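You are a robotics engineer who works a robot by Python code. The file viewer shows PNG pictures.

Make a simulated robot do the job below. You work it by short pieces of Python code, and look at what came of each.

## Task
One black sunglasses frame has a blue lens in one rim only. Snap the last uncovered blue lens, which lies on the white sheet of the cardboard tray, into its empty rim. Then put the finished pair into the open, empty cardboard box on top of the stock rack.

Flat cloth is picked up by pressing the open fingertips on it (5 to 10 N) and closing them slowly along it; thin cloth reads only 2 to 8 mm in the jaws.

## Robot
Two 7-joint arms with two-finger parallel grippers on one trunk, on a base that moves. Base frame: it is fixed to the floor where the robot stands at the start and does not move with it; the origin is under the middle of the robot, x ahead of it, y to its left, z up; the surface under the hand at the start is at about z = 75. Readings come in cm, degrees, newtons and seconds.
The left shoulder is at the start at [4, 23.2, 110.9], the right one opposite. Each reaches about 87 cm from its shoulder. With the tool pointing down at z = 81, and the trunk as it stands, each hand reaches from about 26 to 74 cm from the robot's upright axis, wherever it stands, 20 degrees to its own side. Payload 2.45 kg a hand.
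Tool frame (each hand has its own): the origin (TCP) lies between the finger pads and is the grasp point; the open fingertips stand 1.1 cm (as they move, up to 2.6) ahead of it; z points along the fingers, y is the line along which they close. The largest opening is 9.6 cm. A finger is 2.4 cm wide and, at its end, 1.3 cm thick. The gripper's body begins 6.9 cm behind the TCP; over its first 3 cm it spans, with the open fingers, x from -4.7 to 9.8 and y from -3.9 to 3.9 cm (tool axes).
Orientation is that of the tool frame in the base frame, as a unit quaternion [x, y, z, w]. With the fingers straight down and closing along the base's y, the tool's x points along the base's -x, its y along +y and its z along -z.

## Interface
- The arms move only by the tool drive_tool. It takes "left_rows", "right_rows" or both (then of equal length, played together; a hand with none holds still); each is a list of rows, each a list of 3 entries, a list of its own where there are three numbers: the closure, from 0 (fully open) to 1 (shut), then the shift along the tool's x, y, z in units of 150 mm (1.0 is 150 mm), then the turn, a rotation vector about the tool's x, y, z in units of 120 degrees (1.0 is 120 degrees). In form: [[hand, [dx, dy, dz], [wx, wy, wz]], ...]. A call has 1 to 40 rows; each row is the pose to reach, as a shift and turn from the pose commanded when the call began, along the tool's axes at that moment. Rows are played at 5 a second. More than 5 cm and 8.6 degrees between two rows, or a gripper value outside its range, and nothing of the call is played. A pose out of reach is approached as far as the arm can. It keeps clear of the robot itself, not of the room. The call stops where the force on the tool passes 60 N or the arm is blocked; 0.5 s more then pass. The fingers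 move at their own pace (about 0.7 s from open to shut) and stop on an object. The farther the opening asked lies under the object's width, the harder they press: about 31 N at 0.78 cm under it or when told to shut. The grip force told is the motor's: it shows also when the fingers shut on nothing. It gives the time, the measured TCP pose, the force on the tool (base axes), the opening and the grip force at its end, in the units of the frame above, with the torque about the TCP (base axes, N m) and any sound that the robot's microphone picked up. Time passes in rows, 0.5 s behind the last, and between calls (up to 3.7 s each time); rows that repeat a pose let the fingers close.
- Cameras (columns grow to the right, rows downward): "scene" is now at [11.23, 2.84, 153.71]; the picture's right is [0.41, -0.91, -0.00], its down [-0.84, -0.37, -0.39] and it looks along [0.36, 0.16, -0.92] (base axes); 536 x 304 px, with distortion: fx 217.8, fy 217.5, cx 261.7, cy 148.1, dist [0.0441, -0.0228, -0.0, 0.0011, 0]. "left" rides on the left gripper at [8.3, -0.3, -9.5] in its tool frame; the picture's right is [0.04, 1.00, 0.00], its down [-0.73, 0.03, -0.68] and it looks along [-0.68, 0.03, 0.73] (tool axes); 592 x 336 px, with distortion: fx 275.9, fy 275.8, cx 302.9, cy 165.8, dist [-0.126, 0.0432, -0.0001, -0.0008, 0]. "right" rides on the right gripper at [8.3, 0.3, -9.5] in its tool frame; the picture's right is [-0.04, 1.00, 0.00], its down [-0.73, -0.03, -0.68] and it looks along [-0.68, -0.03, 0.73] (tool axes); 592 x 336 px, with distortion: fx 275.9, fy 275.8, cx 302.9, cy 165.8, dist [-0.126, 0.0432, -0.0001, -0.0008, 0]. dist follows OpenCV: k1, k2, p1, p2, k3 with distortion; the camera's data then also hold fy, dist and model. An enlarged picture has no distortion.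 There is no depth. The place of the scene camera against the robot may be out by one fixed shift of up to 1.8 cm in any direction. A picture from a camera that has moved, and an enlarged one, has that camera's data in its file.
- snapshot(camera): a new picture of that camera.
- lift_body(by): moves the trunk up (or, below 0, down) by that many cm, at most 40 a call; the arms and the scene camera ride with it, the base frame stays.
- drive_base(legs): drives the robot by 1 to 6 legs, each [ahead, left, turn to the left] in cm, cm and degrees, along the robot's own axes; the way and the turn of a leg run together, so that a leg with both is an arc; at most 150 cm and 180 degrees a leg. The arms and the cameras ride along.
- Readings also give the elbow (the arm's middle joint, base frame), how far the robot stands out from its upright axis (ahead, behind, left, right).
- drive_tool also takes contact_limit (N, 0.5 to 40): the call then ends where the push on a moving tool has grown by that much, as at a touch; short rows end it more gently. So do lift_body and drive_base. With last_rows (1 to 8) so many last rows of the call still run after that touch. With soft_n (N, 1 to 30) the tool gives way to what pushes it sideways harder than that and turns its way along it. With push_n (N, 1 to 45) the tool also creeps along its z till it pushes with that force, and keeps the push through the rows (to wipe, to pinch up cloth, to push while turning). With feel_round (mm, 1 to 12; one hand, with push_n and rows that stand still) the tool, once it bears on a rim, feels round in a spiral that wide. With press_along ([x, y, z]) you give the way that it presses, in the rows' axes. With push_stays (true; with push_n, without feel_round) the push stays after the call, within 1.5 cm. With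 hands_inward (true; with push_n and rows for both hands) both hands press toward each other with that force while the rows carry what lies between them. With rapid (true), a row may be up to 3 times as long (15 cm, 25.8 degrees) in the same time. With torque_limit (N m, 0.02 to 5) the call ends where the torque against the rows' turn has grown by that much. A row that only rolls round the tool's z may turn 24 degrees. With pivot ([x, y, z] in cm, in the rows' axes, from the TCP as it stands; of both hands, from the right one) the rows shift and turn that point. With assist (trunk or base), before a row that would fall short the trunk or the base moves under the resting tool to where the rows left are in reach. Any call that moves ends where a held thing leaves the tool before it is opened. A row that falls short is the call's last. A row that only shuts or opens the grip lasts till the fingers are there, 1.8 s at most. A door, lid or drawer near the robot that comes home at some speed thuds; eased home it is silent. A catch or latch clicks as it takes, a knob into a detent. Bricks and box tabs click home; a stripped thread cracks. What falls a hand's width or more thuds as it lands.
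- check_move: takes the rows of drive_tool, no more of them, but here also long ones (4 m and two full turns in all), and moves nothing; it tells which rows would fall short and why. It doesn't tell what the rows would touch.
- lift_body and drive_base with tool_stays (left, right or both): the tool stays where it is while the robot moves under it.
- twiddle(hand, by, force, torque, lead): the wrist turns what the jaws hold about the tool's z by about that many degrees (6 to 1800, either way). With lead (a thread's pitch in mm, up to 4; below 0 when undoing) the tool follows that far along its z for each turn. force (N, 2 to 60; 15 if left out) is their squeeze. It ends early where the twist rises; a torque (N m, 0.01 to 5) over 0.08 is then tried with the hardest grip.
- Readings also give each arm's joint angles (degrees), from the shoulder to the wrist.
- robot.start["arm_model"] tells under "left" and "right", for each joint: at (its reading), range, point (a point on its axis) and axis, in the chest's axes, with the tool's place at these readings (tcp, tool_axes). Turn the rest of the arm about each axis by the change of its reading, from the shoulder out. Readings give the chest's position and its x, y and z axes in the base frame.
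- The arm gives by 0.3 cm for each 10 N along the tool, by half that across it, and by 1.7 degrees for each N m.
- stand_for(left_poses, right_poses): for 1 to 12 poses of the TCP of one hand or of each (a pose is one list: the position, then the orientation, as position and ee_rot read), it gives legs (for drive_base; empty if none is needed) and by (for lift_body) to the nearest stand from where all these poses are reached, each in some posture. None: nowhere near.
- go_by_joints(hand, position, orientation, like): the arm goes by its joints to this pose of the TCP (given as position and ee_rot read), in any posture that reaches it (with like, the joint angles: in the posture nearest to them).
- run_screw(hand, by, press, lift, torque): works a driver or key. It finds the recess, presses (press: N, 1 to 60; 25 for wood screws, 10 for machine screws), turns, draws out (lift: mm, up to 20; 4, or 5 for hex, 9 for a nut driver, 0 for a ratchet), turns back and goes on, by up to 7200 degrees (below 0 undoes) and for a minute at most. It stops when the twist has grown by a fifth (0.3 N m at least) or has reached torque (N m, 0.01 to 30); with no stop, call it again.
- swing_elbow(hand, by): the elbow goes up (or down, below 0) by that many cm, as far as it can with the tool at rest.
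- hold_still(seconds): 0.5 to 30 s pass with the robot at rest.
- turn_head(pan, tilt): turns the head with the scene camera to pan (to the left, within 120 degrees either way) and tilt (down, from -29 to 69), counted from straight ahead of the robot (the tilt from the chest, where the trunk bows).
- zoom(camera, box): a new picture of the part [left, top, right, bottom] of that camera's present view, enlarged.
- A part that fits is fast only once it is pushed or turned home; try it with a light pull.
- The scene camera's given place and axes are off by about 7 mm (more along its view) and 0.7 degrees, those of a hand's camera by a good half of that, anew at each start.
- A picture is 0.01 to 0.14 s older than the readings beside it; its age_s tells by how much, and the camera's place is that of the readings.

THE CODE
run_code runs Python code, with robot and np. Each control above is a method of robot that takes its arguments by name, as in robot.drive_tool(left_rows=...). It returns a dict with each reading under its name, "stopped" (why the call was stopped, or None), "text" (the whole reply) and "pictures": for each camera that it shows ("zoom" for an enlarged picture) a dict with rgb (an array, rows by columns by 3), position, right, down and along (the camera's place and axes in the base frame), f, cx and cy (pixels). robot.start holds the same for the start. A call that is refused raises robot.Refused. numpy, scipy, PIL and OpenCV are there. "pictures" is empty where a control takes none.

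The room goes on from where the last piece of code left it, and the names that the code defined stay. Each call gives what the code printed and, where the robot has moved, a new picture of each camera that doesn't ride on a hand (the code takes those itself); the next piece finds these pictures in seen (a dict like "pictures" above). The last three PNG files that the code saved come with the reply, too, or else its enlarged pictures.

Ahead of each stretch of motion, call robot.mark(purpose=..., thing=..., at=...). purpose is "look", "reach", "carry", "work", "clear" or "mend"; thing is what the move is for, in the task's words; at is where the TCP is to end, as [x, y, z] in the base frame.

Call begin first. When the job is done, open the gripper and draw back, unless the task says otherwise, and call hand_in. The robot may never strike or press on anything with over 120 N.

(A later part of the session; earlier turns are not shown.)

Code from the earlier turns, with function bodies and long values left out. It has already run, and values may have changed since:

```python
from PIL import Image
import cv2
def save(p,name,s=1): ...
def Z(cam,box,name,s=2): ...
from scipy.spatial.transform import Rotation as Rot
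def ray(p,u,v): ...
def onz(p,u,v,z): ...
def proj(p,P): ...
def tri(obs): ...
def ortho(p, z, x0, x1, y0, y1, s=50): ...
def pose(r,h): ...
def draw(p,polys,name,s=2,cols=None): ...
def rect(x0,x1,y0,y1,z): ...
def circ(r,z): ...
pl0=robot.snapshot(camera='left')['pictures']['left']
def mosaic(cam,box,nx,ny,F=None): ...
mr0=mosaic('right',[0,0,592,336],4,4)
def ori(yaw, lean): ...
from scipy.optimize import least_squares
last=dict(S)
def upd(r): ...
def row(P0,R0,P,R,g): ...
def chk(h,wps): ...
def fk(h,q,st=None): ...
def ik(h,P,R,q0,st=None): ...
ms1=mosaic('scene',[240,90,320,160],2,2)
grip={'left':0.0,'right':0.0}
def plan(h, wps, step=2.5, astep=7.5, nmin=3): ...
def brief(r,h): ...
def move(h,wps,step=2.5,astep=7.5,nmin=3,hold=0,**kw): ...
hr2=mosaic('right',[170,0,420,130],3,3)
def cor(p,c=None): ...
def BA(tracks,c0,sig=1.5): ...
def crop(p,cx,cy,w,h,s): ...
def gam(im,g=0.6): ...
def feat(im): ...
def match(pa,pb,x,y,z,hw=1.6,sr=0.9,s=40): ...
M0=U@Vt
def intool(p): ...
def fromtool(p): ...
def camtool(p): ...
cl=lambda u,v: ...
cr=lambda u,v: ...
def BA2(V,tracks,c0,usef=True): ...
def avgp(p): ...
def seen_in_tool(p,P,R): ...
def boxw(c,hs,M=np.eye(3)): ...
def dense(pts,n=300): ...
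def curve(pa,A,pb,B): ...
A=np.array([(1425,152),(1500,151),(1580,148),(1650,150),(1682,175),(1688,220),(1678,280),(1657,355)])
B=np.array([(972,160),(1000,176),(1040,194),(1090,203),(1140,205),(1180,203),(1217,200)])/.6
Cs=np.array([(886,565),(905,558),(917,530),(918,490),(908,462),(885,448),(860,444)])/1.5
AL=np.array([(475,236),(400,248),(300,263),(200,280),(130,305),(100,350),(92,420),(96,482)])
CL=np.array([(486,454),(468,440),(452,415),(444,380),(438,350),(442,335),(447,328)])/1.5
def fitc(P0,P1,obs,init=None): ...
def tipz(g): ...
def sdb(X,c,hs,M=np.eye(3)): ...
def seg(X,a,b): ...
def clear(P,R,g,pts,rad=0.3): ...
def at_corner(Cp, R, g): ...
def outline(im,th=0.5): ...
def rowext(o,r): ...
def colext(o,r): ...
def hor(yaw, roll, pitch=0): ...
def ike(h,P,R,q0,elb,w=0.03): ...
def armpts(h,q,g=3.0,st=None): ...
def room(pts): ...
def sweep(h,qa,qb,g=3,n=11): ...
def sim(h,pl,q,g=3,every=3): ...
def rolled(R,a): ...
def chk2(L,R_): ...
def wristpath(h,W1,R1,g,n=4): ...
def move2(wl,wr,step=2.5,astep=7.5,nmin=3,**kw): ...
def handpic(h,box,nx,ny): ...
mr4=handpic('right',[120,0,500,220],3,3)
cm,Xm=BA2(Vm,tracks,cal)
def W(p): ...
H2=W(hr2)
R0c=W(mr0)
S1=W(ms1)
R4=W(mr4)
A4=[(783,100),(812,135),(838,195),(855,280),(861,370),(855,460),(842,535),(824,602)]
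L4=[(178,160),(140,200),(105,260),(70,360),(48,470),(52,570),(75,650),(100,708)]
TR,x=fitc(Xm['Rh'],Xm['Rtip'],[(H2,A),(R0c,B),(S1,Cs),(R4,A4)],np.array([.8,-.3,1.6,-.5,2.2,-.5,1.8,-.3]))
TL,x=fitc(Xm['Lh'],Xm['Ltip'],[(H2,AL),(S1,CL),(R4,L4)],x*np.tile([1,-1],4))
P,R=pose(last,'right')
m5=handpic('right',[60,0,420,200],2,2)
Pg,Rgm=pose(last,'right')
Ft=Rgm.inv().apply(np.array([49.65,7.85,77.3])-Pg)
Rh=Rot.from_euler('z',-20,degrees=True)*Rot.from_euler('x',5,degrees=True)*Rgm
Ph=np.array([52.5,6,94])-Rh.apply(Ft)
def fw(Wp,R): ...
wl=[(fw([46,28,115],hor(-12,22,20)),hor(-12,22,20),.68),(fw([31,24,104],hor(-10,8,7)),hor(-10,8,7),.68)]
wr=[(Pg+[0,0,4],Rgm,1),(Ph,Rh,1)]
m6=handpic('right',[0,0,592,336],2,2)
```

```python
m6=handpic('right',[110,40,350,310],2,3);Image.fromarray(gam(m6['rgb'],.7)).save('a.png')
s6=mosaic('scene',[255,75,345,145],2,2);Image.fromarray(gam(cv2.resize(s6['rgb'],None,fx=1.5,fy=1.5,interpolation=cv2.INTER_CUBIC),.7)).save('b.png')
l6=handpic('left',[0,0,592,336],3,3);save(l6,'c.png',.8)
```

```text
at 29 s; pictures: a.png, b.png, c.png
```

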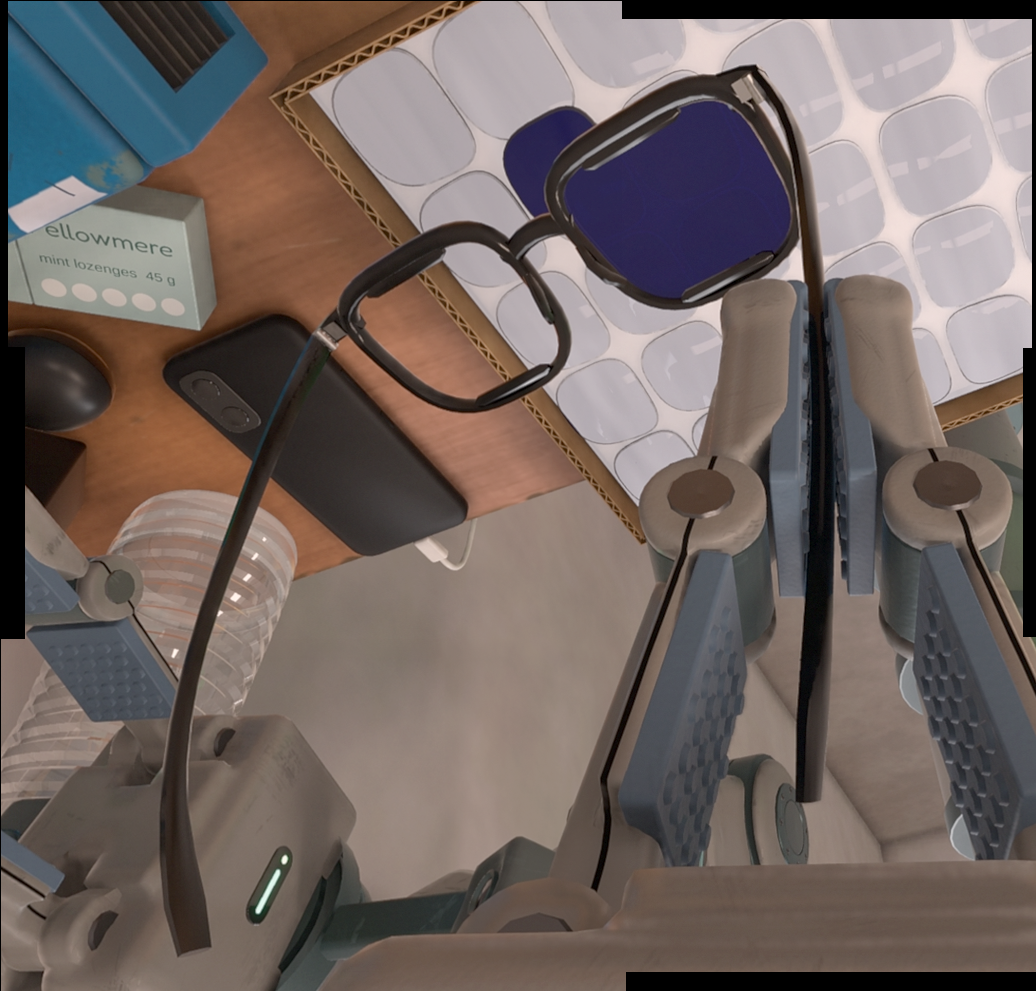

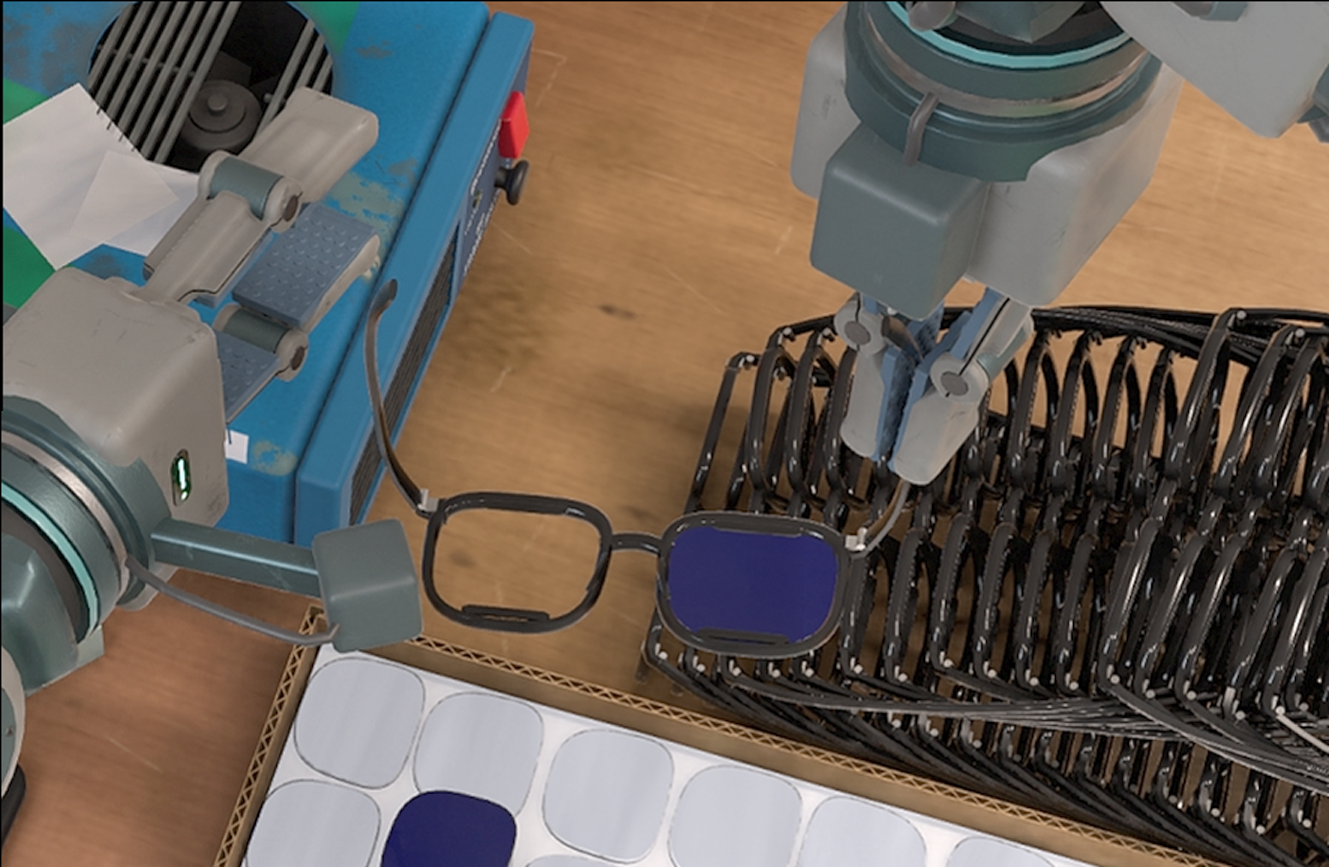

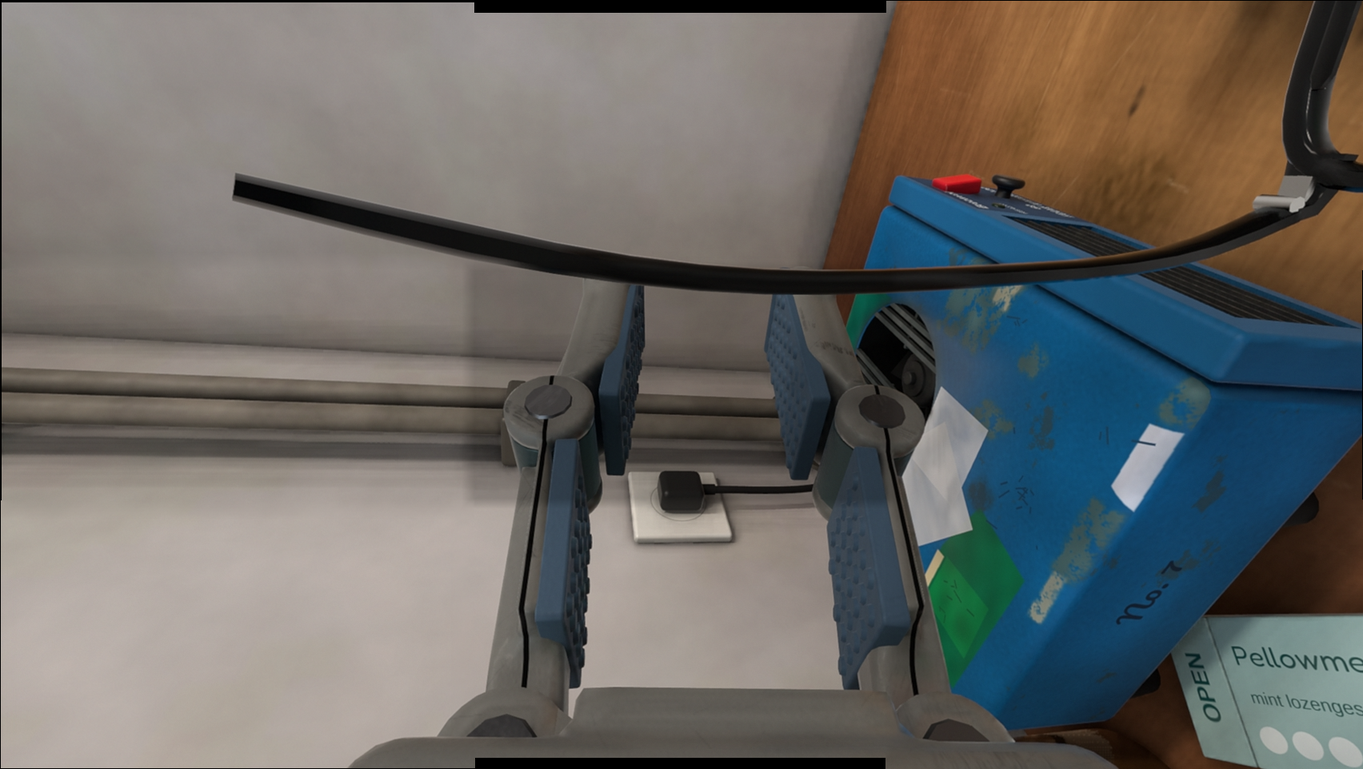

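```python
np.set_printoptions(suppress=True,linewidth=200)
KW={'Rbi':[47.53,9.04,77.48],'Rbo':[47.76,6.29,77.59],'Rti':[51.56,9.41,77.48],'Rto':[51.76,6.68,77.63],'Lbo':[46.89,16.15,77.34],'Lbi':[47.09,13.43,77.49],'Lto':[50.9,16.54,77.4],'Lti':[51.09,13.8,77.64],'Rh':Xm['Rh'],'Lh':Xm['Lh'],'Rtip':Xm['Rtip'],'Ltip':Xm['Ltip']}
KW={k:np.array(v,float) for k,v in KW.items()}
O=np.mean([KW[k] for k in KW if len(k)==3],0)
u=sum(KW['L'+k]-KW['R'+k] for k in('bi','bo','ti','to','h','tip'));u/=np.linalg.norm(u)
v=sum(KW[s+'t'+k]-KW[s+'b'+k] for s in'LR' for k in'io');v-=u*(u@v);v/=np.linalg.norm(v);RF0=Rot.from_matrix(np.stack([v,u,np.cross(v,u)],1))
K={k:RF0.inv().apply(p-O) for k,p in KW.items()};print(O,RF0.as_euler('ZYX',degrees=True))
for k in('bi','bo','ti','to','h','tip'):
    print(k,K['L'+k].round(2),K['R'+k].round(2));m=(K['L'+k]+K['R'+k]*[1,-1,1])/2;K['L'+k]=m;K['R'+k]=m*[1,-1,1]
TLf=(RF0.inv().apply(TL-O)+RF0.inv().apply(TR-O)*[1,-1,1])/2;TRf=TLf*[1,-1,1]
def fitframe(obs,P0,R0):
    def f(x):
        R=Rot.from_rotvec(x[3:])*R0;return np.concatenate([(proj(p,x[:3]+R.apply([K[k] for k in d]))-np.array(list(d.values()))).ravel() for p,d in obs])
    s=least_squares(f,np.r_[P0,0,0,0],loss='soft_l1',f_scale=2);R=Rot.from_rotvec(s.x[3:])*R0
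    print('frame',s.x[:3].round(2),R.as_euler('ZYX',degrees=True).round(1),'rms',np.sqrt(np.mean(s.fun**2)).round(1));return s.x[:3],R
o1=(W(m6),{'Rbi':(682,299),'Rbo':(772,254),'Rti':(580,170),'Rto':(680,113),'Lbo':(477,403),'Lbi':(551,367),'Lto':(368,296),'Lti':(444,255),'Rh':(754,89),'Lh':(324,341),'Rtip':(809,802),'Ltip':(194,951)})
o2=(W(s6),{k:np.array(v)/1.5 for k,v in {'Rbi':(699,634),'Rbo':(793,642),'Rti':(705,524),'Rto':(801,533),'Lbo':(461,610),'Lbi':(550,617),'Lto':(468,508),'Lti':(560,513),'Rh':(858,541),'Lh':(423,502),'Ltip':(389,292)}.items()})
Pa,Ra=fitframe([o1],[50,9,94],RF0);Pb,Rb=fitframe([o2],Pa,Ra);PF,RF=fitframe([o1,o2],Pa,Ra)
print('fitted lens',PF+RF.apply([0,-3.55,-.2]),'Ltip',PF+RF.apply(K['Ltip']))
```

```text
[49.3225  11.4175  77.50625] [ 5.34670786 -0.88994647 -0.84766339]
bi [-2.04  2.21  0.05] [-2.01 -2.2  -0.03]
bo [-1.98  4.94 -0.06] [-2.03 -4.96  0.04]
ti [1.98 2.21 0.14] [ 2.04 -2.21 -0.09]
to [ 2.05  4.95 -0.06] [ 1.99 -4.94  0.02]
h [1.71 6.74 0.25] [ 1.72 -6.67  0.37]
tip [-2.22  6.3  14.4 ] [-2.2  -5.13 14.4 ]
frame [49.27  8.14 93.39] [12.1  4.4 -6.2] rms 5.8
frame [49.04  8.16 93.51] [11.9  4.4 -9. ] rms 2.4
frame [49.22  8.16 93.31] [12.5  4.  -6.5] rms 5.9
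fitted lens [50.0024155   4.69839435 93.51434866] Ltip [ 46.42188222  15.02007575 107.09937394]
at 29 s; pictures: none, as the robot has not moved
```

```python
nt=lambda o:(o[0],{k:v for k,v in o[1].items() if 'tip' not in k})
PF,RF=fitframe([nt(o1),nt(o2)],PF,RF)
Fc=PF+RF.apply([0,-3.55,-.2]);P,R=pose(last,'right');Rz=Rot.from_euler('z',-17,degrees=True)
Fn=np.array([54,5.5,Fc[2]]);Pn=Fn+Rz.apply(P-Fc);Rn=Rz*R
RLp=hor(-5,8,4);PLp=Fn-RLp.apply([0,0,8])
wl=[([46.5,18,99.5],hor(-9,8,6),.68),([45.3,11,95.5],hor(-6,8,4),.68),(PLp,RLp,.68)]
wr=[(Pn,Rn,1)]
print(PLp,Pn,chk2(wl,wr*3))
pl=plan('left',wl,2);pr=plan('right',wr,2,7.5,len(pl))
def framepts(PF,RF):
    a=np.linspace(0,2*np.pi,30);rim=np.stack([2.6*np.sign(np.cos(a))*abs(np.cos(a))**.6,3.55+2.9*np.sign(np.sin(a))*abs(np.sin(a))**.6,0*a-.2],1)
    return PF+RF.apply(np.vstack([TLf,TRf,rim,rim*[1,-1,1]]))
Xt=R.inv().apply(framepts(PF,RF)-P)
print([clear(a[0],a[1],3,b[0]+b[1].apply(Xt)) for a,b in zip(pl,pr)])
```

```text
frame [49.21  8.17 93.27] [12.7  3.8 -7. ] rms 1.9
[46.04985586  6.19554749 94.06061548] [ 54.43079987   2.96196292 104.28      ] every row is in reach
[(2.08, 'fing'), (1.36, 'fing'), (0.36, 'fing'), (0.55, 'fing'), (1.7, 'fing'), (2.03, 'fing'), (1.54, 'fing'), (2.05, 'fing'), (2.55, 'fing'), (2.85, 'fing'), (2.88, 'fing'), (2.91, 'fing')]
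at 29 s; pictures: scene
```

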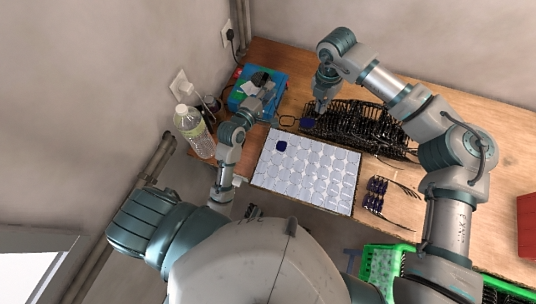

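```python
wl=[([45.3,21,99.5],hor(-9,8,6),.68),([43.5,14,96],hor(-7,8,4),.68),(PLp,RLp,.68)]
pl=plan('left',wl,2);pr=plan('right',wr,2,7.5,len(pl))
cs=[clear(a[0],a[1],3,b[0]+b[1].apply(Xt)) for a,b in zip(pl,pr)];print(cs)
t=chk2(wl,wr*3);print(t)
if min(c[0] for c in cs)>1.8 and 'every' in t:
    robot.mark(purpose='reach',thing='black sunglasses frame, at its fitted lens',at=list(PLp))
    r=move2(wl,wr,step=2)
    m7=handpic('right',[150,40,350,200],2,2);Image.fromarray(gam(m7['rgb'],.7)).save('a.png')
    s7=mosaic('scene',[265,85,345,165],2,2);Image.fromarray(gam(cv2.resize(s7['rgb'],None,fx=1.5,fy=1.5,interpolation=cv2.INTER_CUBIC),.7)).save('b.png')
    l7=handpic('left',[150,0,450,220],2,2);Image.fromarray(gam(cv2.resize(l7['rgb'],None,fx=1.5,fy=1.5,interpolation=cv2.INTER_CUBIC),.7)).save('c.png')
```

```text
[(2.45, 'fing'), (2.42, 'fing'), (2.41, 'fing'), (3.1, 'fing'), (3.58, 'fing'), (4.01, 'fing'), (3.48, 'fing'), (3.38, 'fing'), (3.6, 'fing'), (3.81, 'fing'), (3.81, 'fing'), (3.54, 'fing'), (3.12, 'fing'), (2.91, 'fing')]
every row is in reach
stopped: None | t 33.9 | P [45.98, 6.36, 94.22] q [0.529, -0.505, 0.534, -0.425] | F [0.1, 0.2, 1.0] T [0.0, -0.02, 0.01] | gap 3.07 0.1 | J [-14.6, -7.7, -23.7, 122.7, -40.1, -26.2, 122.0] elb [-4.06, 17.22, 87.8]
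   left joints allow a turn about the tool's z of : [360.0, -40.0]
   right joints allow a turn about the tool's z of : [80.0, -260.0]
stopped: None | t 33.9 | P [54.29, 2.86, 104.21] q [0.961, -0.273, -0.013, 0.049] | F [0.3, -0.5, 0.3] T [-0.01, -0.02, -0.02] | gap 0.27 5.2 | J [93.3, 2.0, -85.2, 62.7, -90.7, 100.9, 92.5] elb [36.85, -21.32, 122.41]
   left joints allow a turn about the tool's z of : [360.0, -40.0]
   right joints allow a turn about the tool's z of : [80.0, -260.0]
at 34 s; pictures: scene, a.png, b.png, c.png
```

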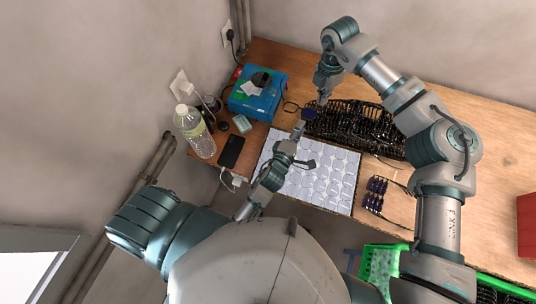

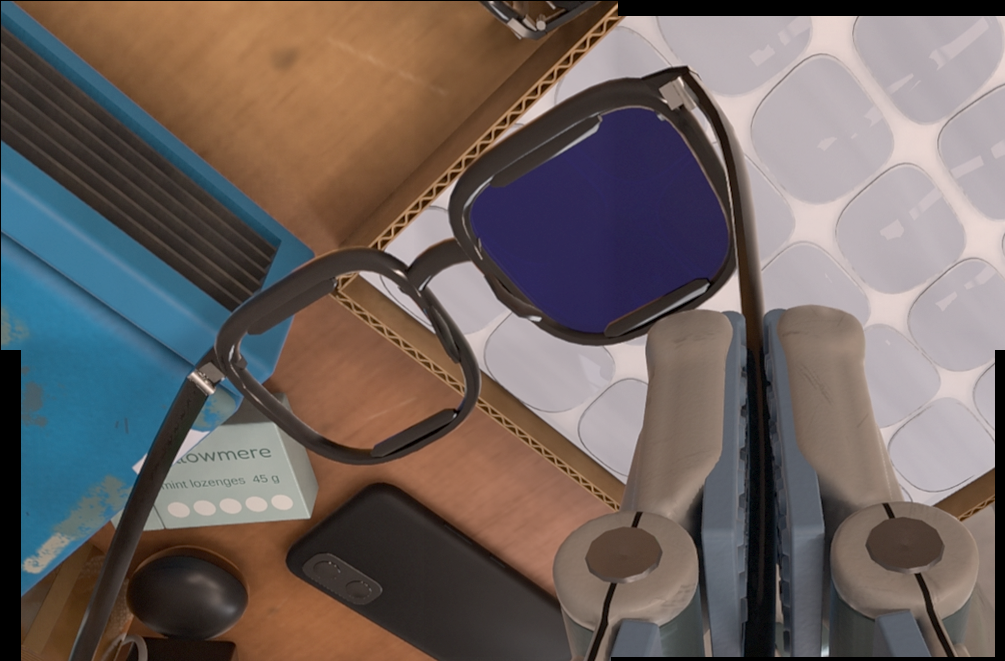

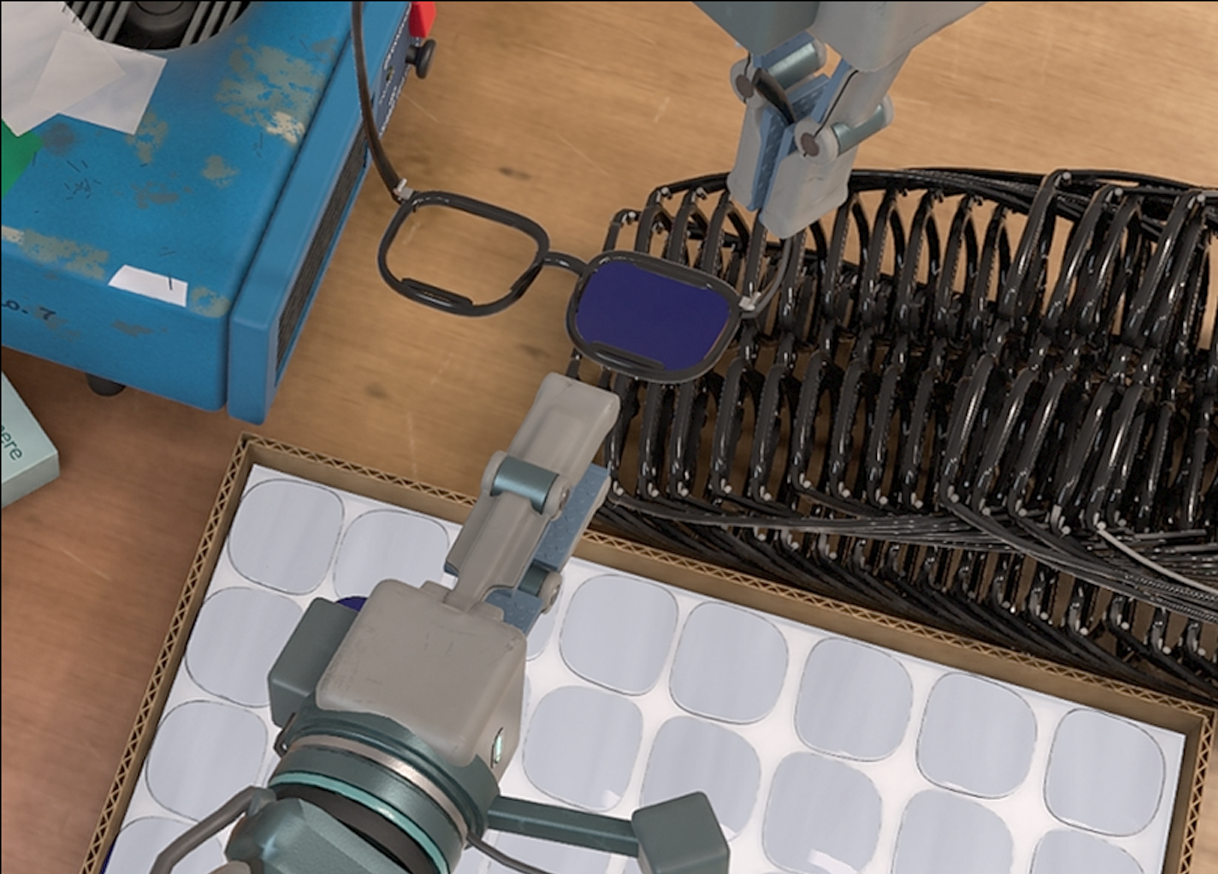

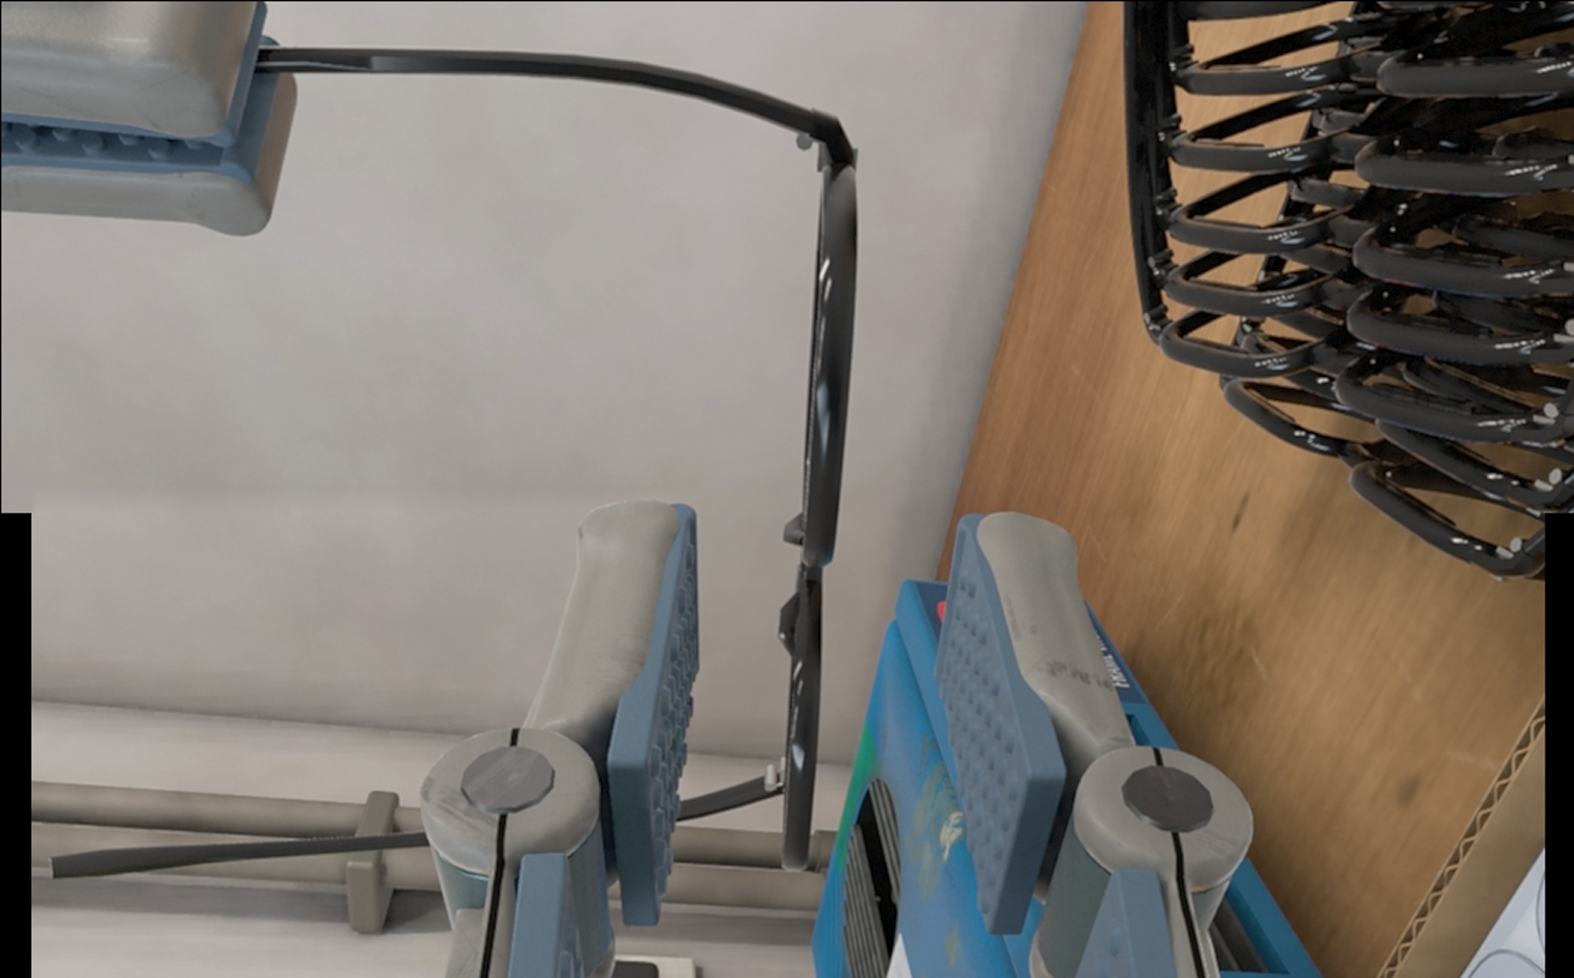

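```python
# left camera calibration from finger features
camPL=np.array([8.3,-.3,-9.5]);M0L=np.diag([1,-1,1])@M0@np.diag([-1,1,1])
def Ltool(p,c):
    q=dict(p);M=M0L@Rot.from_rotvec(np.radians(c[3:6])).as_matrix();q.update(position=camPL+M0L@c[:3],right=M[:,0],down=M[:,1],along=M[:,2]);return q
def fingerpts(g):
    t=tipz(g)-1.1
    return np.array([[1.14,s*(g/2+1.38),-3.6+t] for s in(-1,1)]+[[1.21,s*(g/2+.02),.87+t] for s in(-1,1)]+[[-1.21,s*(g/2+.02),.87+t] for s in(-1,1)]+[[1.12,s*(g/2+.02),-3.36+t] for s in(-1,1)]+[[-1.12,s*(g/2+.02),-3.36+t] for s in(-1,1)])
uv7=np.array([(508,777),(1167,793),(693,508),(963,518),(700,666),(935,675),(646,762),(1018,774),(657,924),(992,932)])/1.5
uv0=np.array([(248,411),(986,430)])/2
s=least_squares(lambda c:np.r_[(proj(Ltool(l7,c),fingerpts(3.07))-uv7).ravel()/2,(proj(Ltool(pl0,c),fingerpts(9.61)[:2])-uv0).ravel()/.7,c/.35],np.zeros(6));calL=s.x;print(calL.round(2),s.cost)
def WL(p):
    P,R=p['tool'];M=np.stack([p['right'],p['down'],p['along']],1);R2=Rot.from_matrix(M@M0L.T);P2=np.array(p['position'])-R2.apply(camPL)
    P=(P+P2)/2;R=Rot.concatenate([R,R2]).mean();q=Ltool(p,calL)
    q.update(position=P+R.apply(q['position']),right=R.apply(q['right']),down=R.apply(q['down']),along=R.apply(q['along']));return q
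o1=(W(m7),{'Rbi':(605,334),'Rbo':(712,279),'Rti':(490,184),'Rto':(603,118),'Lbo':(372,453),'Lbi':(458,411),'Lto':(248,333),'Lti':(337,283),'Rh':(686,92),'Lh':(201,382)})
o2=(W(s7),{k:np.array(v)/1.5 for k,v in {'Rbi':(590,343),'Rbo':(662,368),'Lbo':(402,281),'Lbi':(472,303),'Rh':(751,303),'Lh':(401,186)}.items()})
o3=(WL(l7),{'Rh':np.array((805,141))/1.5,'Lh':np.array((773,777))/1.5})
PF,RF=fitframe([o1],[54,9,93.3],RF);fitframe([o2],PF,RF);PF,RF=fitframe([o1,o2,o3],PF,RF)
PL,RL=pose(last,'left');print('lens centre in L',RL.inv().apply(PF+RF.apply([0,-3.55,-.2])-PL),'v,u',RL.inv().apply(RF.apply(np.eye(3)[:2])))
z=robot.zoom(camera='left',box=[280,20,340,100])['pictures']['zoom'];z2_=robot.zoom(camera='left',box=[280,80,340,160])['pictures']['zoom'];z3_=robot.zoom(camera='left',box=[280,130,340,210])['pictures']['zoom']
Image.fromarray(gam(cv2.resize(np.hstack([q['rgb'][:,220:380] for q in(z,z2_,z3_)]),None,fx=3,fy=3,interpolation=cv2.INTER_CUBIC),.5)).save('a.png')
```

```text
[-0.27 -0.16  0.46  0.25 -0.15 -0.02] 55.710296477166736
frame [54.21  8.99 93.35] [-3.7  3.7 -7.2] rms 1.1
frame [54.62  9.02 92.65] [-3.8  4.2 -6.8] rms 0.5
frame [54.18  9.02 93.27] [-3.8  4.  -6.9] rms 1.9
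lens centre in L [0.13451746 0.18965869 8.05628313] v,u [[-0.02396428 -0.0022478   0.99971029]
 [-0.99961246 -0.0141147  -0.02399367]]
at 34 s; pictures: a.png
```

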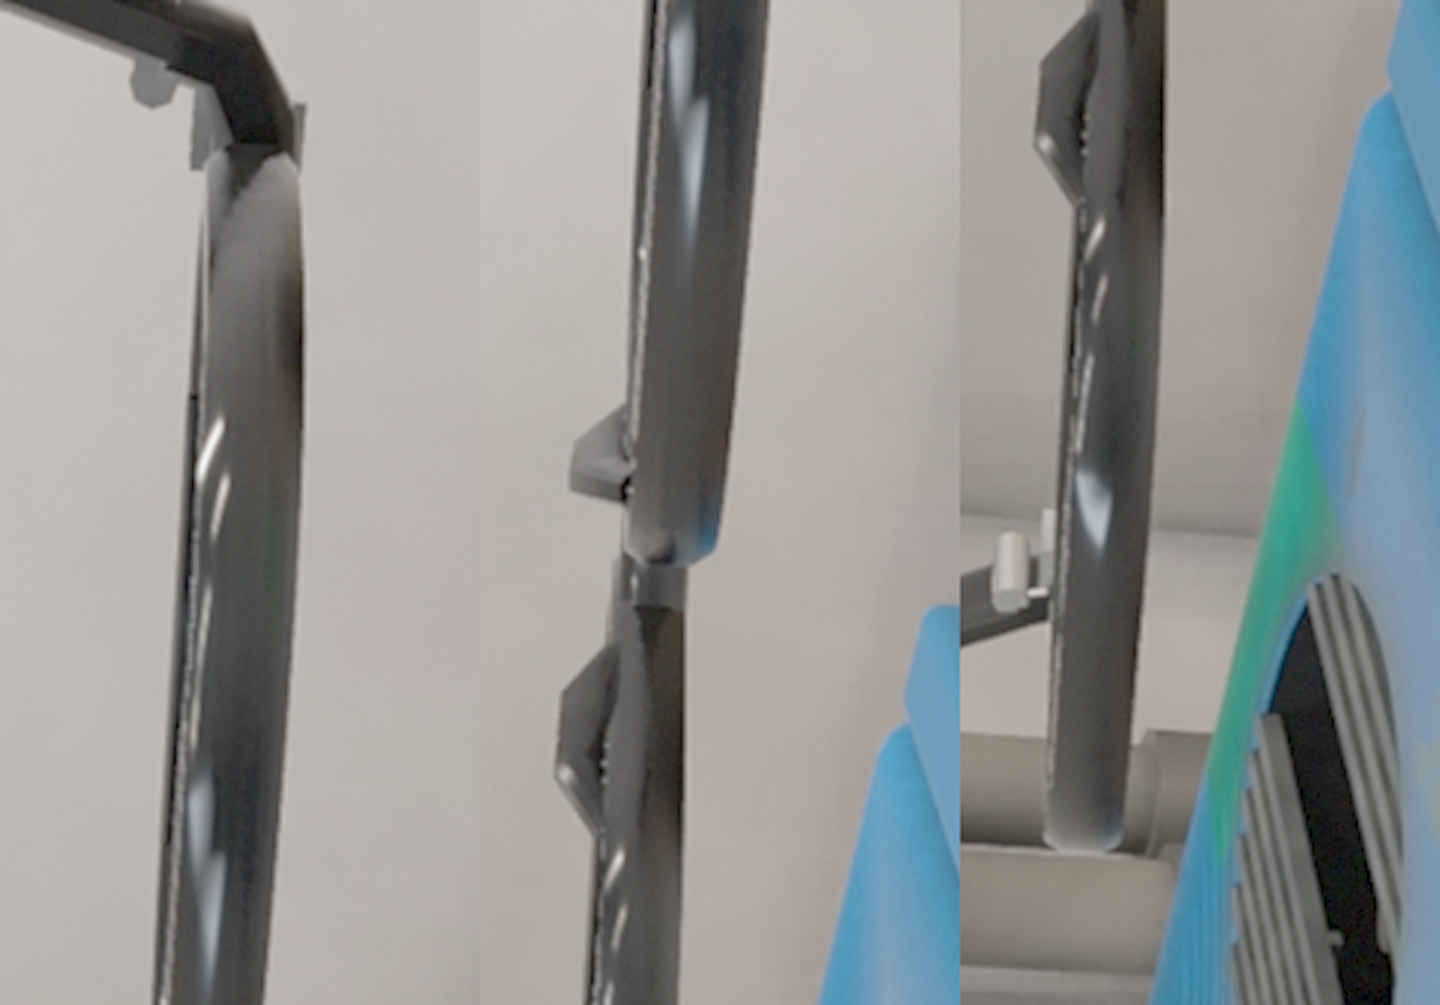

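```python
def setgrip(h,g,n=1,**kw):
    r=upd(robot.drive_tool(**{h+'_rows':[[float(g),[0,0,0],[0,0,0]]]*n},**kw));grip[h]=g;brief(r,h);return r
Pt=PL+RL.apply([0.05,0.1,7.85])
robot.mark(purpose='reach',thing='black sunglasses frame, at its fitted lens',at=list(Pt))
r=move('left',[(Pt,RL,.78)],step=1.8)
r=setgrip('left',1.0,2)
l8=handpic('left',[150,0,450,290],2,3);Image.fromarray(gam(cv2.resize(l8['rgb'],None,fx=1.2,fy=1.2,interpolation=cv2.INTER_CUBIC),.7)).save('a.png')
z=Z('scene',[275,90,335,135],'b.png')
```

```text
stopped: None | t 35.9 | P [53.72, 5.46, 93.69] q [0.528, -0.504, 0.534, -0.426] | F [-0.3, 0.0, -0.2] T [0.01, -0.01, -0.02] | gap 2.04 0.0 | J [-1.8, -9.5, -20.4, 110.1, -37.3, -26.0, 122.6] elb [3.33, 16.56, 87.43]
   left joints allow a turn about the tool's z of : [360.0, -30.0]
stopped: None | t 41.3 | P [53.78, 5.42, 93.47] q [0.528, -0.505, 0.533, -0.428] | F [0.3, -2.3, -2.2] T [0.17, 0.0, -0.01] | gap 0.57 31.2 | J [-1.8, -9.5, -20.4, 110.1, -37.3, -26.1, 122.5] elb [3.28, 16.44, 87.1]
   left_mean force : [0.15, -1.11, -2.36]
   right_mean force : [-0.04, 1.08, 2.02]
   left joints allow a turn about the tool's z of : [360.0, -30.0]
(306, 536, 3) {'f': 1483.5, 'cx': -25.4, 'cy': 395.0}
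at 41 s; pictures: scene, a.png, b.png
```

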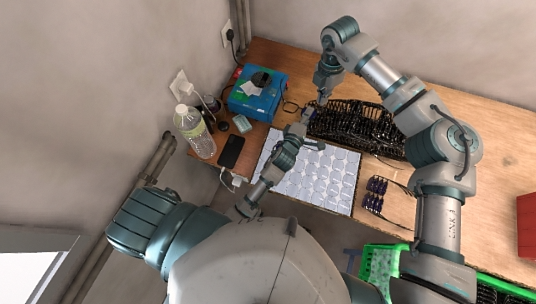

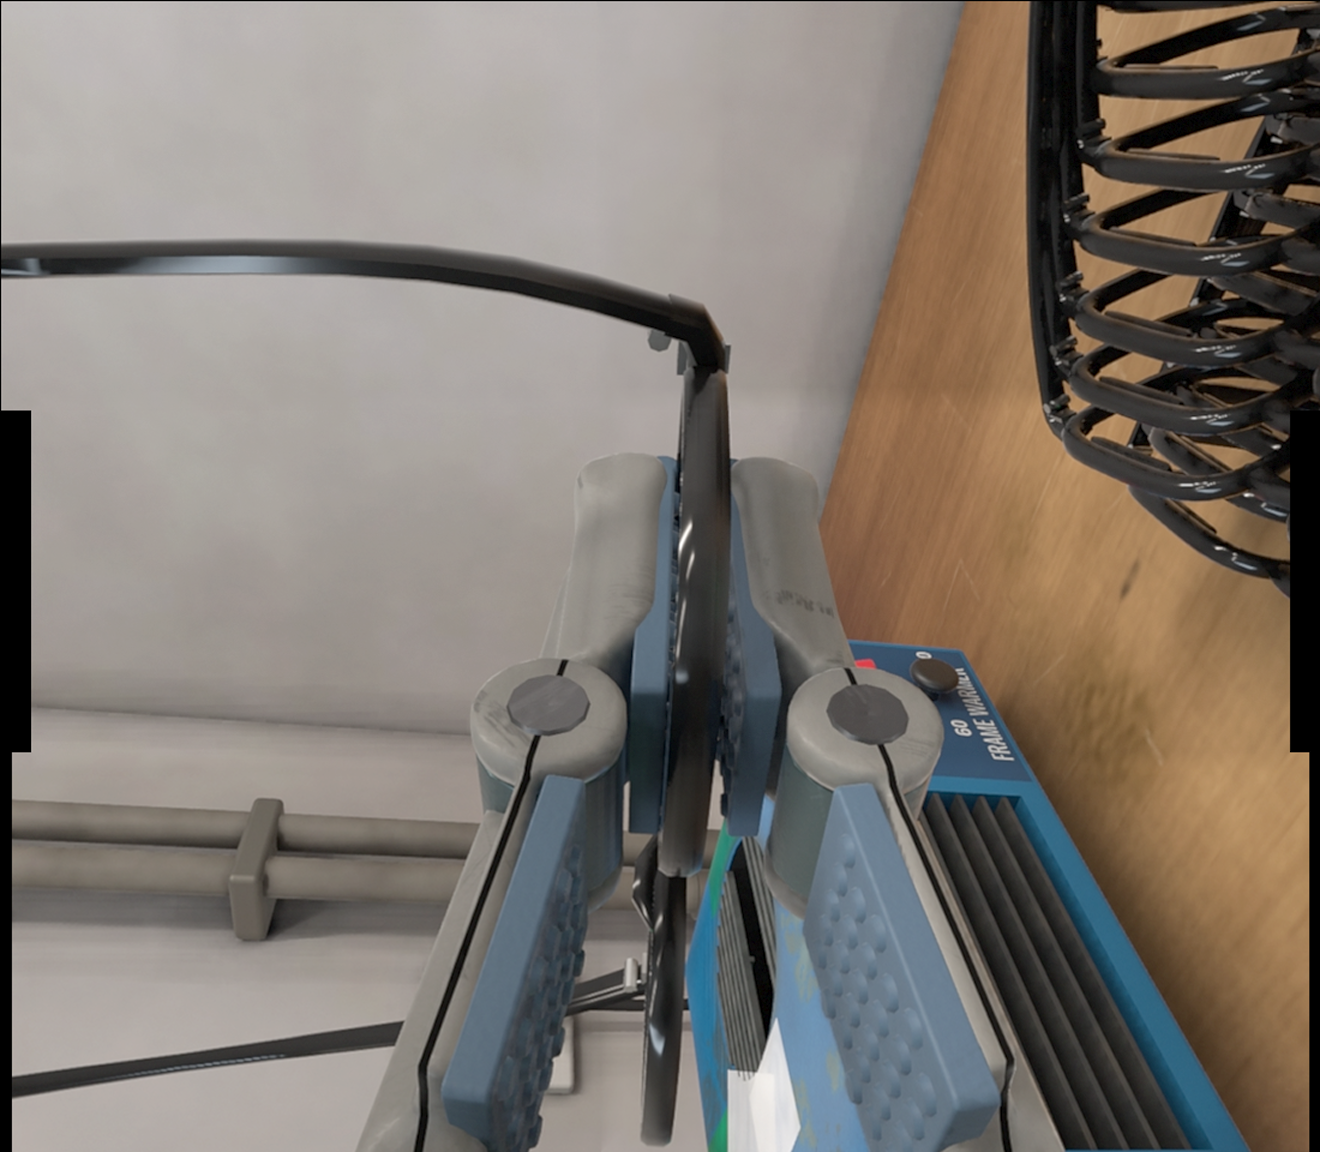

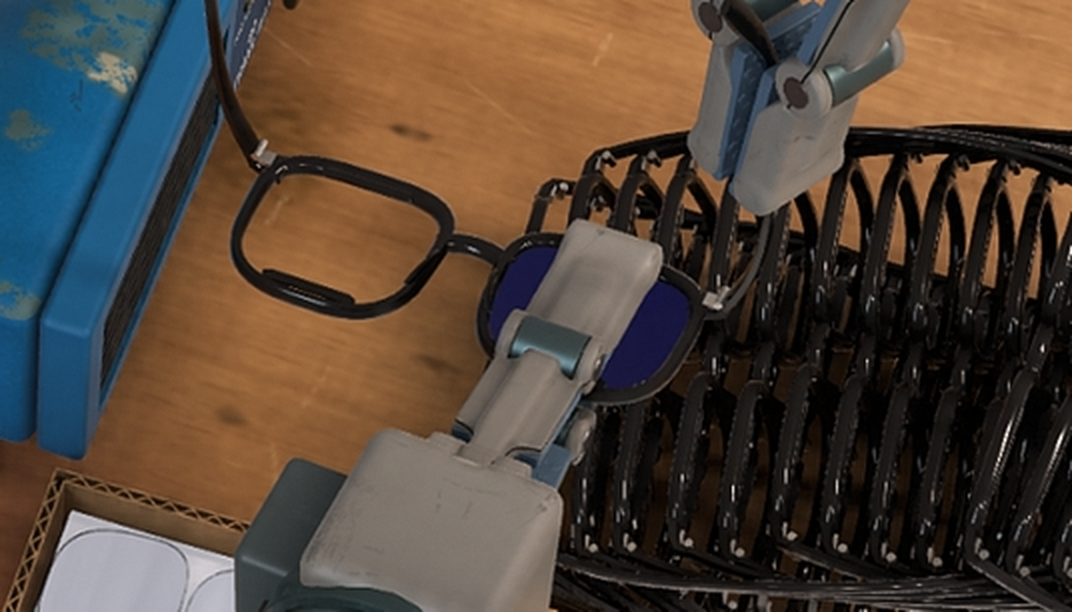

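```python
PL,RL=pose(last,'left');PR,RR=pose(last,'right')
FinL=(RL.inv().apply(PF-PL),RL.inv()*RF);XL=framepts(*FinL);print(FinL[0])
def pad(pl,before,n,h):
    P,R=pose(last,h);pl=[(P,R,grip[h])]*before+pl;return pl+pl[-1:]*(n-len(pl))
def play(pl,pr,**kw):
    a=pose(last,'left');b=pose(last,'right')
    r=upd(robot.drive_tool(left_rows=[row(*a,*w) for w in pl],right_rows=[row(*b,*w) for w in pr],**kw))
    grip['left']=pl[-1][2];grip['right']=pr[-1][2];brief(r,'left');brief(r,'right');return r
G0=0.4;grip['right']=G0
Lc=np.array([45.3,11.39,77.3])
pl=plan('left',[([54,16,100],hor(-3,60,2),1),([55,23,105],hor(0,125,0),1),([55,27,105],hor(0,180,0),1)],astep=8.2)
pr=plan('right',[(PR+RR.apply([0.5,0,-8]),RR,G0),([51,-2,109],ori(-20,0),G0),([46.5,3,98],ori(-5,0),G0),([45.2,10,88],ori(4,0),G0),([45.1,11.4,83],ori(4,0),G0)],step=1.7)
n=max(len(pl)+5,len(pr));pl=pad(pl,5,n,'left');pr=pad(pr,0,n,'right');grip['right']=1.0
print(n,[clear(b[0],b[1],5.8,a[0]+a[1].apply(XL)) for a,b in zip(pl,pr)])
XX=np.vstack([a[0]+a[1].apply(XL) for a in pl]);print(room([(x,.3,'fr') for x in XX]))
print(chk2(pl,pr))
q=sim('left',pl,np.array(last['left_joint angles']),.6,4)
```

```text
[-3.61765117 -0.27798788  0.09655138]
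29 [(2.24, 'fing'), (2.35, 'fing'), (2.41, 'fing'), (2.7, 'fing'), (2.99, 'fing'), (2.56, 'fing'), (2.7, 'fing'), (5.65, 'fing'), (8.73, 'fing'), (10.73, 'fing'), (11.09, 'fing'), (11.71, 'fing'), (12.2, 'fing'), (12.53, 'fing'), (13.04, 'fing'), (13.42, 'fing'), (12.99, 'fing'), (11.75, 'fing'), (10.28, 'fing'), (9.09, 'fing'), (8.12, 'fing'), (7.38, 'fing'), (6.62, 'body'), (5.43, 'cam'), (4.52, 'cam'), (4.09, 'cam'), (3.58, 'cam'), (3.22, 'cam'), (3.2, 'cam')]
{'wall': (9.3, 'fr'), 'bottle': (16.7, 'fr'), 'table': (8.8, 'fr'), 'warmer': (3.1, 'fr'), 'pile': (7.0, 'fr')}
left hand would fall short: row 20, 21, 22, 23, 24, 25, 26, 27, 28, 29 (row 20: the arm would meet the robot's body; short by 0.6 cm and 6.0 degrees; another posture of the arm reaches the last pose; with assist the robot looks for a place from which the rows are in reach)
0 [54.  5. 93.] q [ -1. -10. -20. 109. -37. -26. 123.] 0.0 el [ 4. 16. 87.] wr [33.  7. 95.] {}
4 [54.  5. 93.] q [ -1. -10. -20. 109. -37. -26. 123.] 0.0 el [ 4. 16. 87.] wr [33.  7. 95.] {}
8 [54. 11. 97.] q [ -1.  -7. -14. 117. -20. -29. 133.] 0.0 el [ 4. 18. 87.] wr [33. 13. 98.] {}
12 [ 54.  17. 101.] q [  0. -10.  -4. 122.  -2. -34. 147.] 0.0 el [ 5. 17. 87.] wr [ 33.  18. 101.] {}
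16 [ 55.  20. 104.] q [  5. -17.   6. 125.  11. -39. 162.] 0.0 el [ 7. 14. 88.] wr [ 34.  21. 104.] {}
20 [ 55.  23. 105.] q [  9. -23.  18. 124.  28. -43. 172.] 1.4 el [10. 11. 90.] wr [ 34.  25. 104.] {}
24 [ 55.  26. 105.] q [  9. -23.  25. 116.  60. -36. 172.] 5.1 el [ 9. 11. 90.] wr [35. 27. 98.] {'bottle': (3.5, 'fore')}
28 [ 55.  27. 105.] q [  8. -23.  24. 112.  77. -27. 172.] 6.7 el [ 9. 11. 89.] wr [36. 26. 96.] {}
at 41 s; pictures: scene
```

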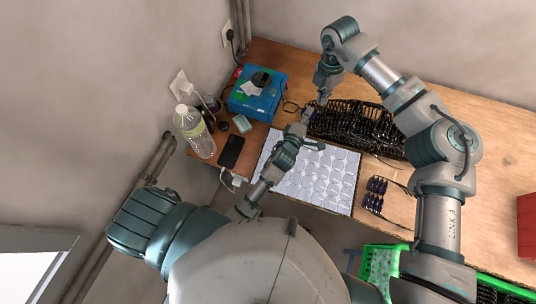

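```python
grip['right']=G0
pl=plan('left',[([54,15,97],hor(-3,-25,2),1),([55,24,101],hor(0,-100,0),1),([55,27,103],hor(0,-179.9,0),1)],astep=8.2)
pr=plan('right',[(PR+RR.apply([0.5,0,-8]),RR,G0),([49,-2,109],ori(-20,0),G0),([45.5,2,98],ori(-5,0),G0),([45.1,10,88],ori(4,0),G0),([45.1,11.4,83],ori(4,0),G0)],step=1.5)
n=max(len(pl)+6,len(pr));pl=pad(pl,6,n,'left');pr=pad(pr,0,n,'right');grip['right']=1.0
cs=[clear(b[0],b[1],5.8,a[0]+a[1].apply(XL)) for a,b in zip(pl,pr)];print(n,cs)
XX=np.vstack([a[0]+a[1].apply(XL) for a in pl]);rm=room([(x,.3,'fr') for x in XX]);print(rm)
t=chk2(pl,pr);print(t)
q=sim('left',pl,np.array(last['left_joint angles']),.6,4)
```

```text
34 [(2.23, 'fing'), (2.34, 'fing'), (2.39, 'fing'), (2.55, 'fing'), (2.84, 'fing'), (3.04, 'fing'), (2.72, 'fing'), (1.68, 'fing'), (1.09, 'fing'), (2.32, 'fing'), (3.26, 'fing'), (3.98, 'fing'), (4.21, 'fing'), (4.27, 'fing'), (4.44, 'fing'), (4.8, 'fing'), (5.27, 'fing'), (5.74, 'fing'), (5.57, 'body'), (4.95, 'body'), (4.64, 'body'), (4.5, 'cam'), (4.16, 'cam'), (3.93, 'cam'), (3.77, 'cam'), (3.64, 'cam'), (3.57, 'cam'), (3.57, 'cam'), (3.62, 'cam'), (3.55, 'cam'), (3.43, 'cam'), (3.13, 'cam'), (2.98, 'cam'), (2.93, 'cam')]
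{'wall': (14.8, 'fr'), 'bottle': (19.0, 'fr'), 'table': (9.2, 'fr'), 'warmer': (3.4, 'fr'), 'pile': (7.0, 'fr')}
left hand would fall short: row 30, 31, 32, 33, 34 (row 30: the arm would meet the robot's body; short by 0.0 cm and 52.0 degrees; another posture of the arm reaches the last pose; with assist the robot looks for a place from which the rows are in reach)
0 [54.  5. 93.] q [ -1. -10. -20. 109. -37. -26. 123.] 0.0 el [ 4. 16. 87.] wr [33.  7. 95.] {}
4 [54.  5. 93.] q [ -1. -10. -20. 109. -37. -26. 123.] 0.0 el [ 4. 16. 87.] wr [33.  7. 95.] {}
8 [54. 11. 95.] q [  2.   3. -21. 115. -34. -32. 114.] 0.0 el [ 5. 24. 87.] wr [33. 12. 97.] {}
12 [54. 18. 98.] q [  6.  21. -25. 120. -32. -40.  98.] 0.0 el [ 8. 34. 89.] wr [34. 18. 99.] {'wall': (4.6, 'elbow')}
16 [ 55.  22. 100.] q [ 12.  35. -30. 121. -32. -45.  80.] 0.0 el [10. 42. 93.] wr [ 34.  22. 100.] {'wall': (-2.8, 'elbow'), 'bottle': (2.3, 'fore')}
20 [ 55.  24. 101.] q [ 18.  46. -37. 122. -34. -49.  60.] 0.0 el [12. 46. 97.] wr [ 34.  24. 101.] {'wall': (-7.5, 'elbow'), 'bottle': (-0.5, 'fore')}
24 [ 55.  26. 102.] q [ 24.  54. -45. 123. -33. -52.  36.] 0.0 el [ 13.  50. 102.] wr [ 34.  26. 102.] {'wall': (-10.6, 'elbow'), 'bottle': (-1.4, 'fore')}
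28 [ 55.  27. 103.] q [ 32.  59. -54. 123. -33. -55.  10.] 0.0 el [ 14.  51. 105.] wr [ 34.  27. 103.] {'wall': (-12.3, 'elbow'), 'bottle': (-1.2, 'fore')}
32 [ 55.  27. 103.] q [ 33.  60. -56. 123. -33. -55.   2.] 0.0 el [ 14.  52. 105.] wr [ 34.  27. 103.] {'wall': (-12.5, 'elbow'), 'bottle': (-1.1, 'fore')}
33 [ 55.  27. 103.] q [ 33.  60. -56. 123. -33. -55.   2.] 0.0 el [ 14.  52. 105.] wr [ 34.  27. 103.] {'wall': (-12.5, 'elbow'), 'bottle': (-1.1, 'fore')}
at 41 s; pictures: scene
```

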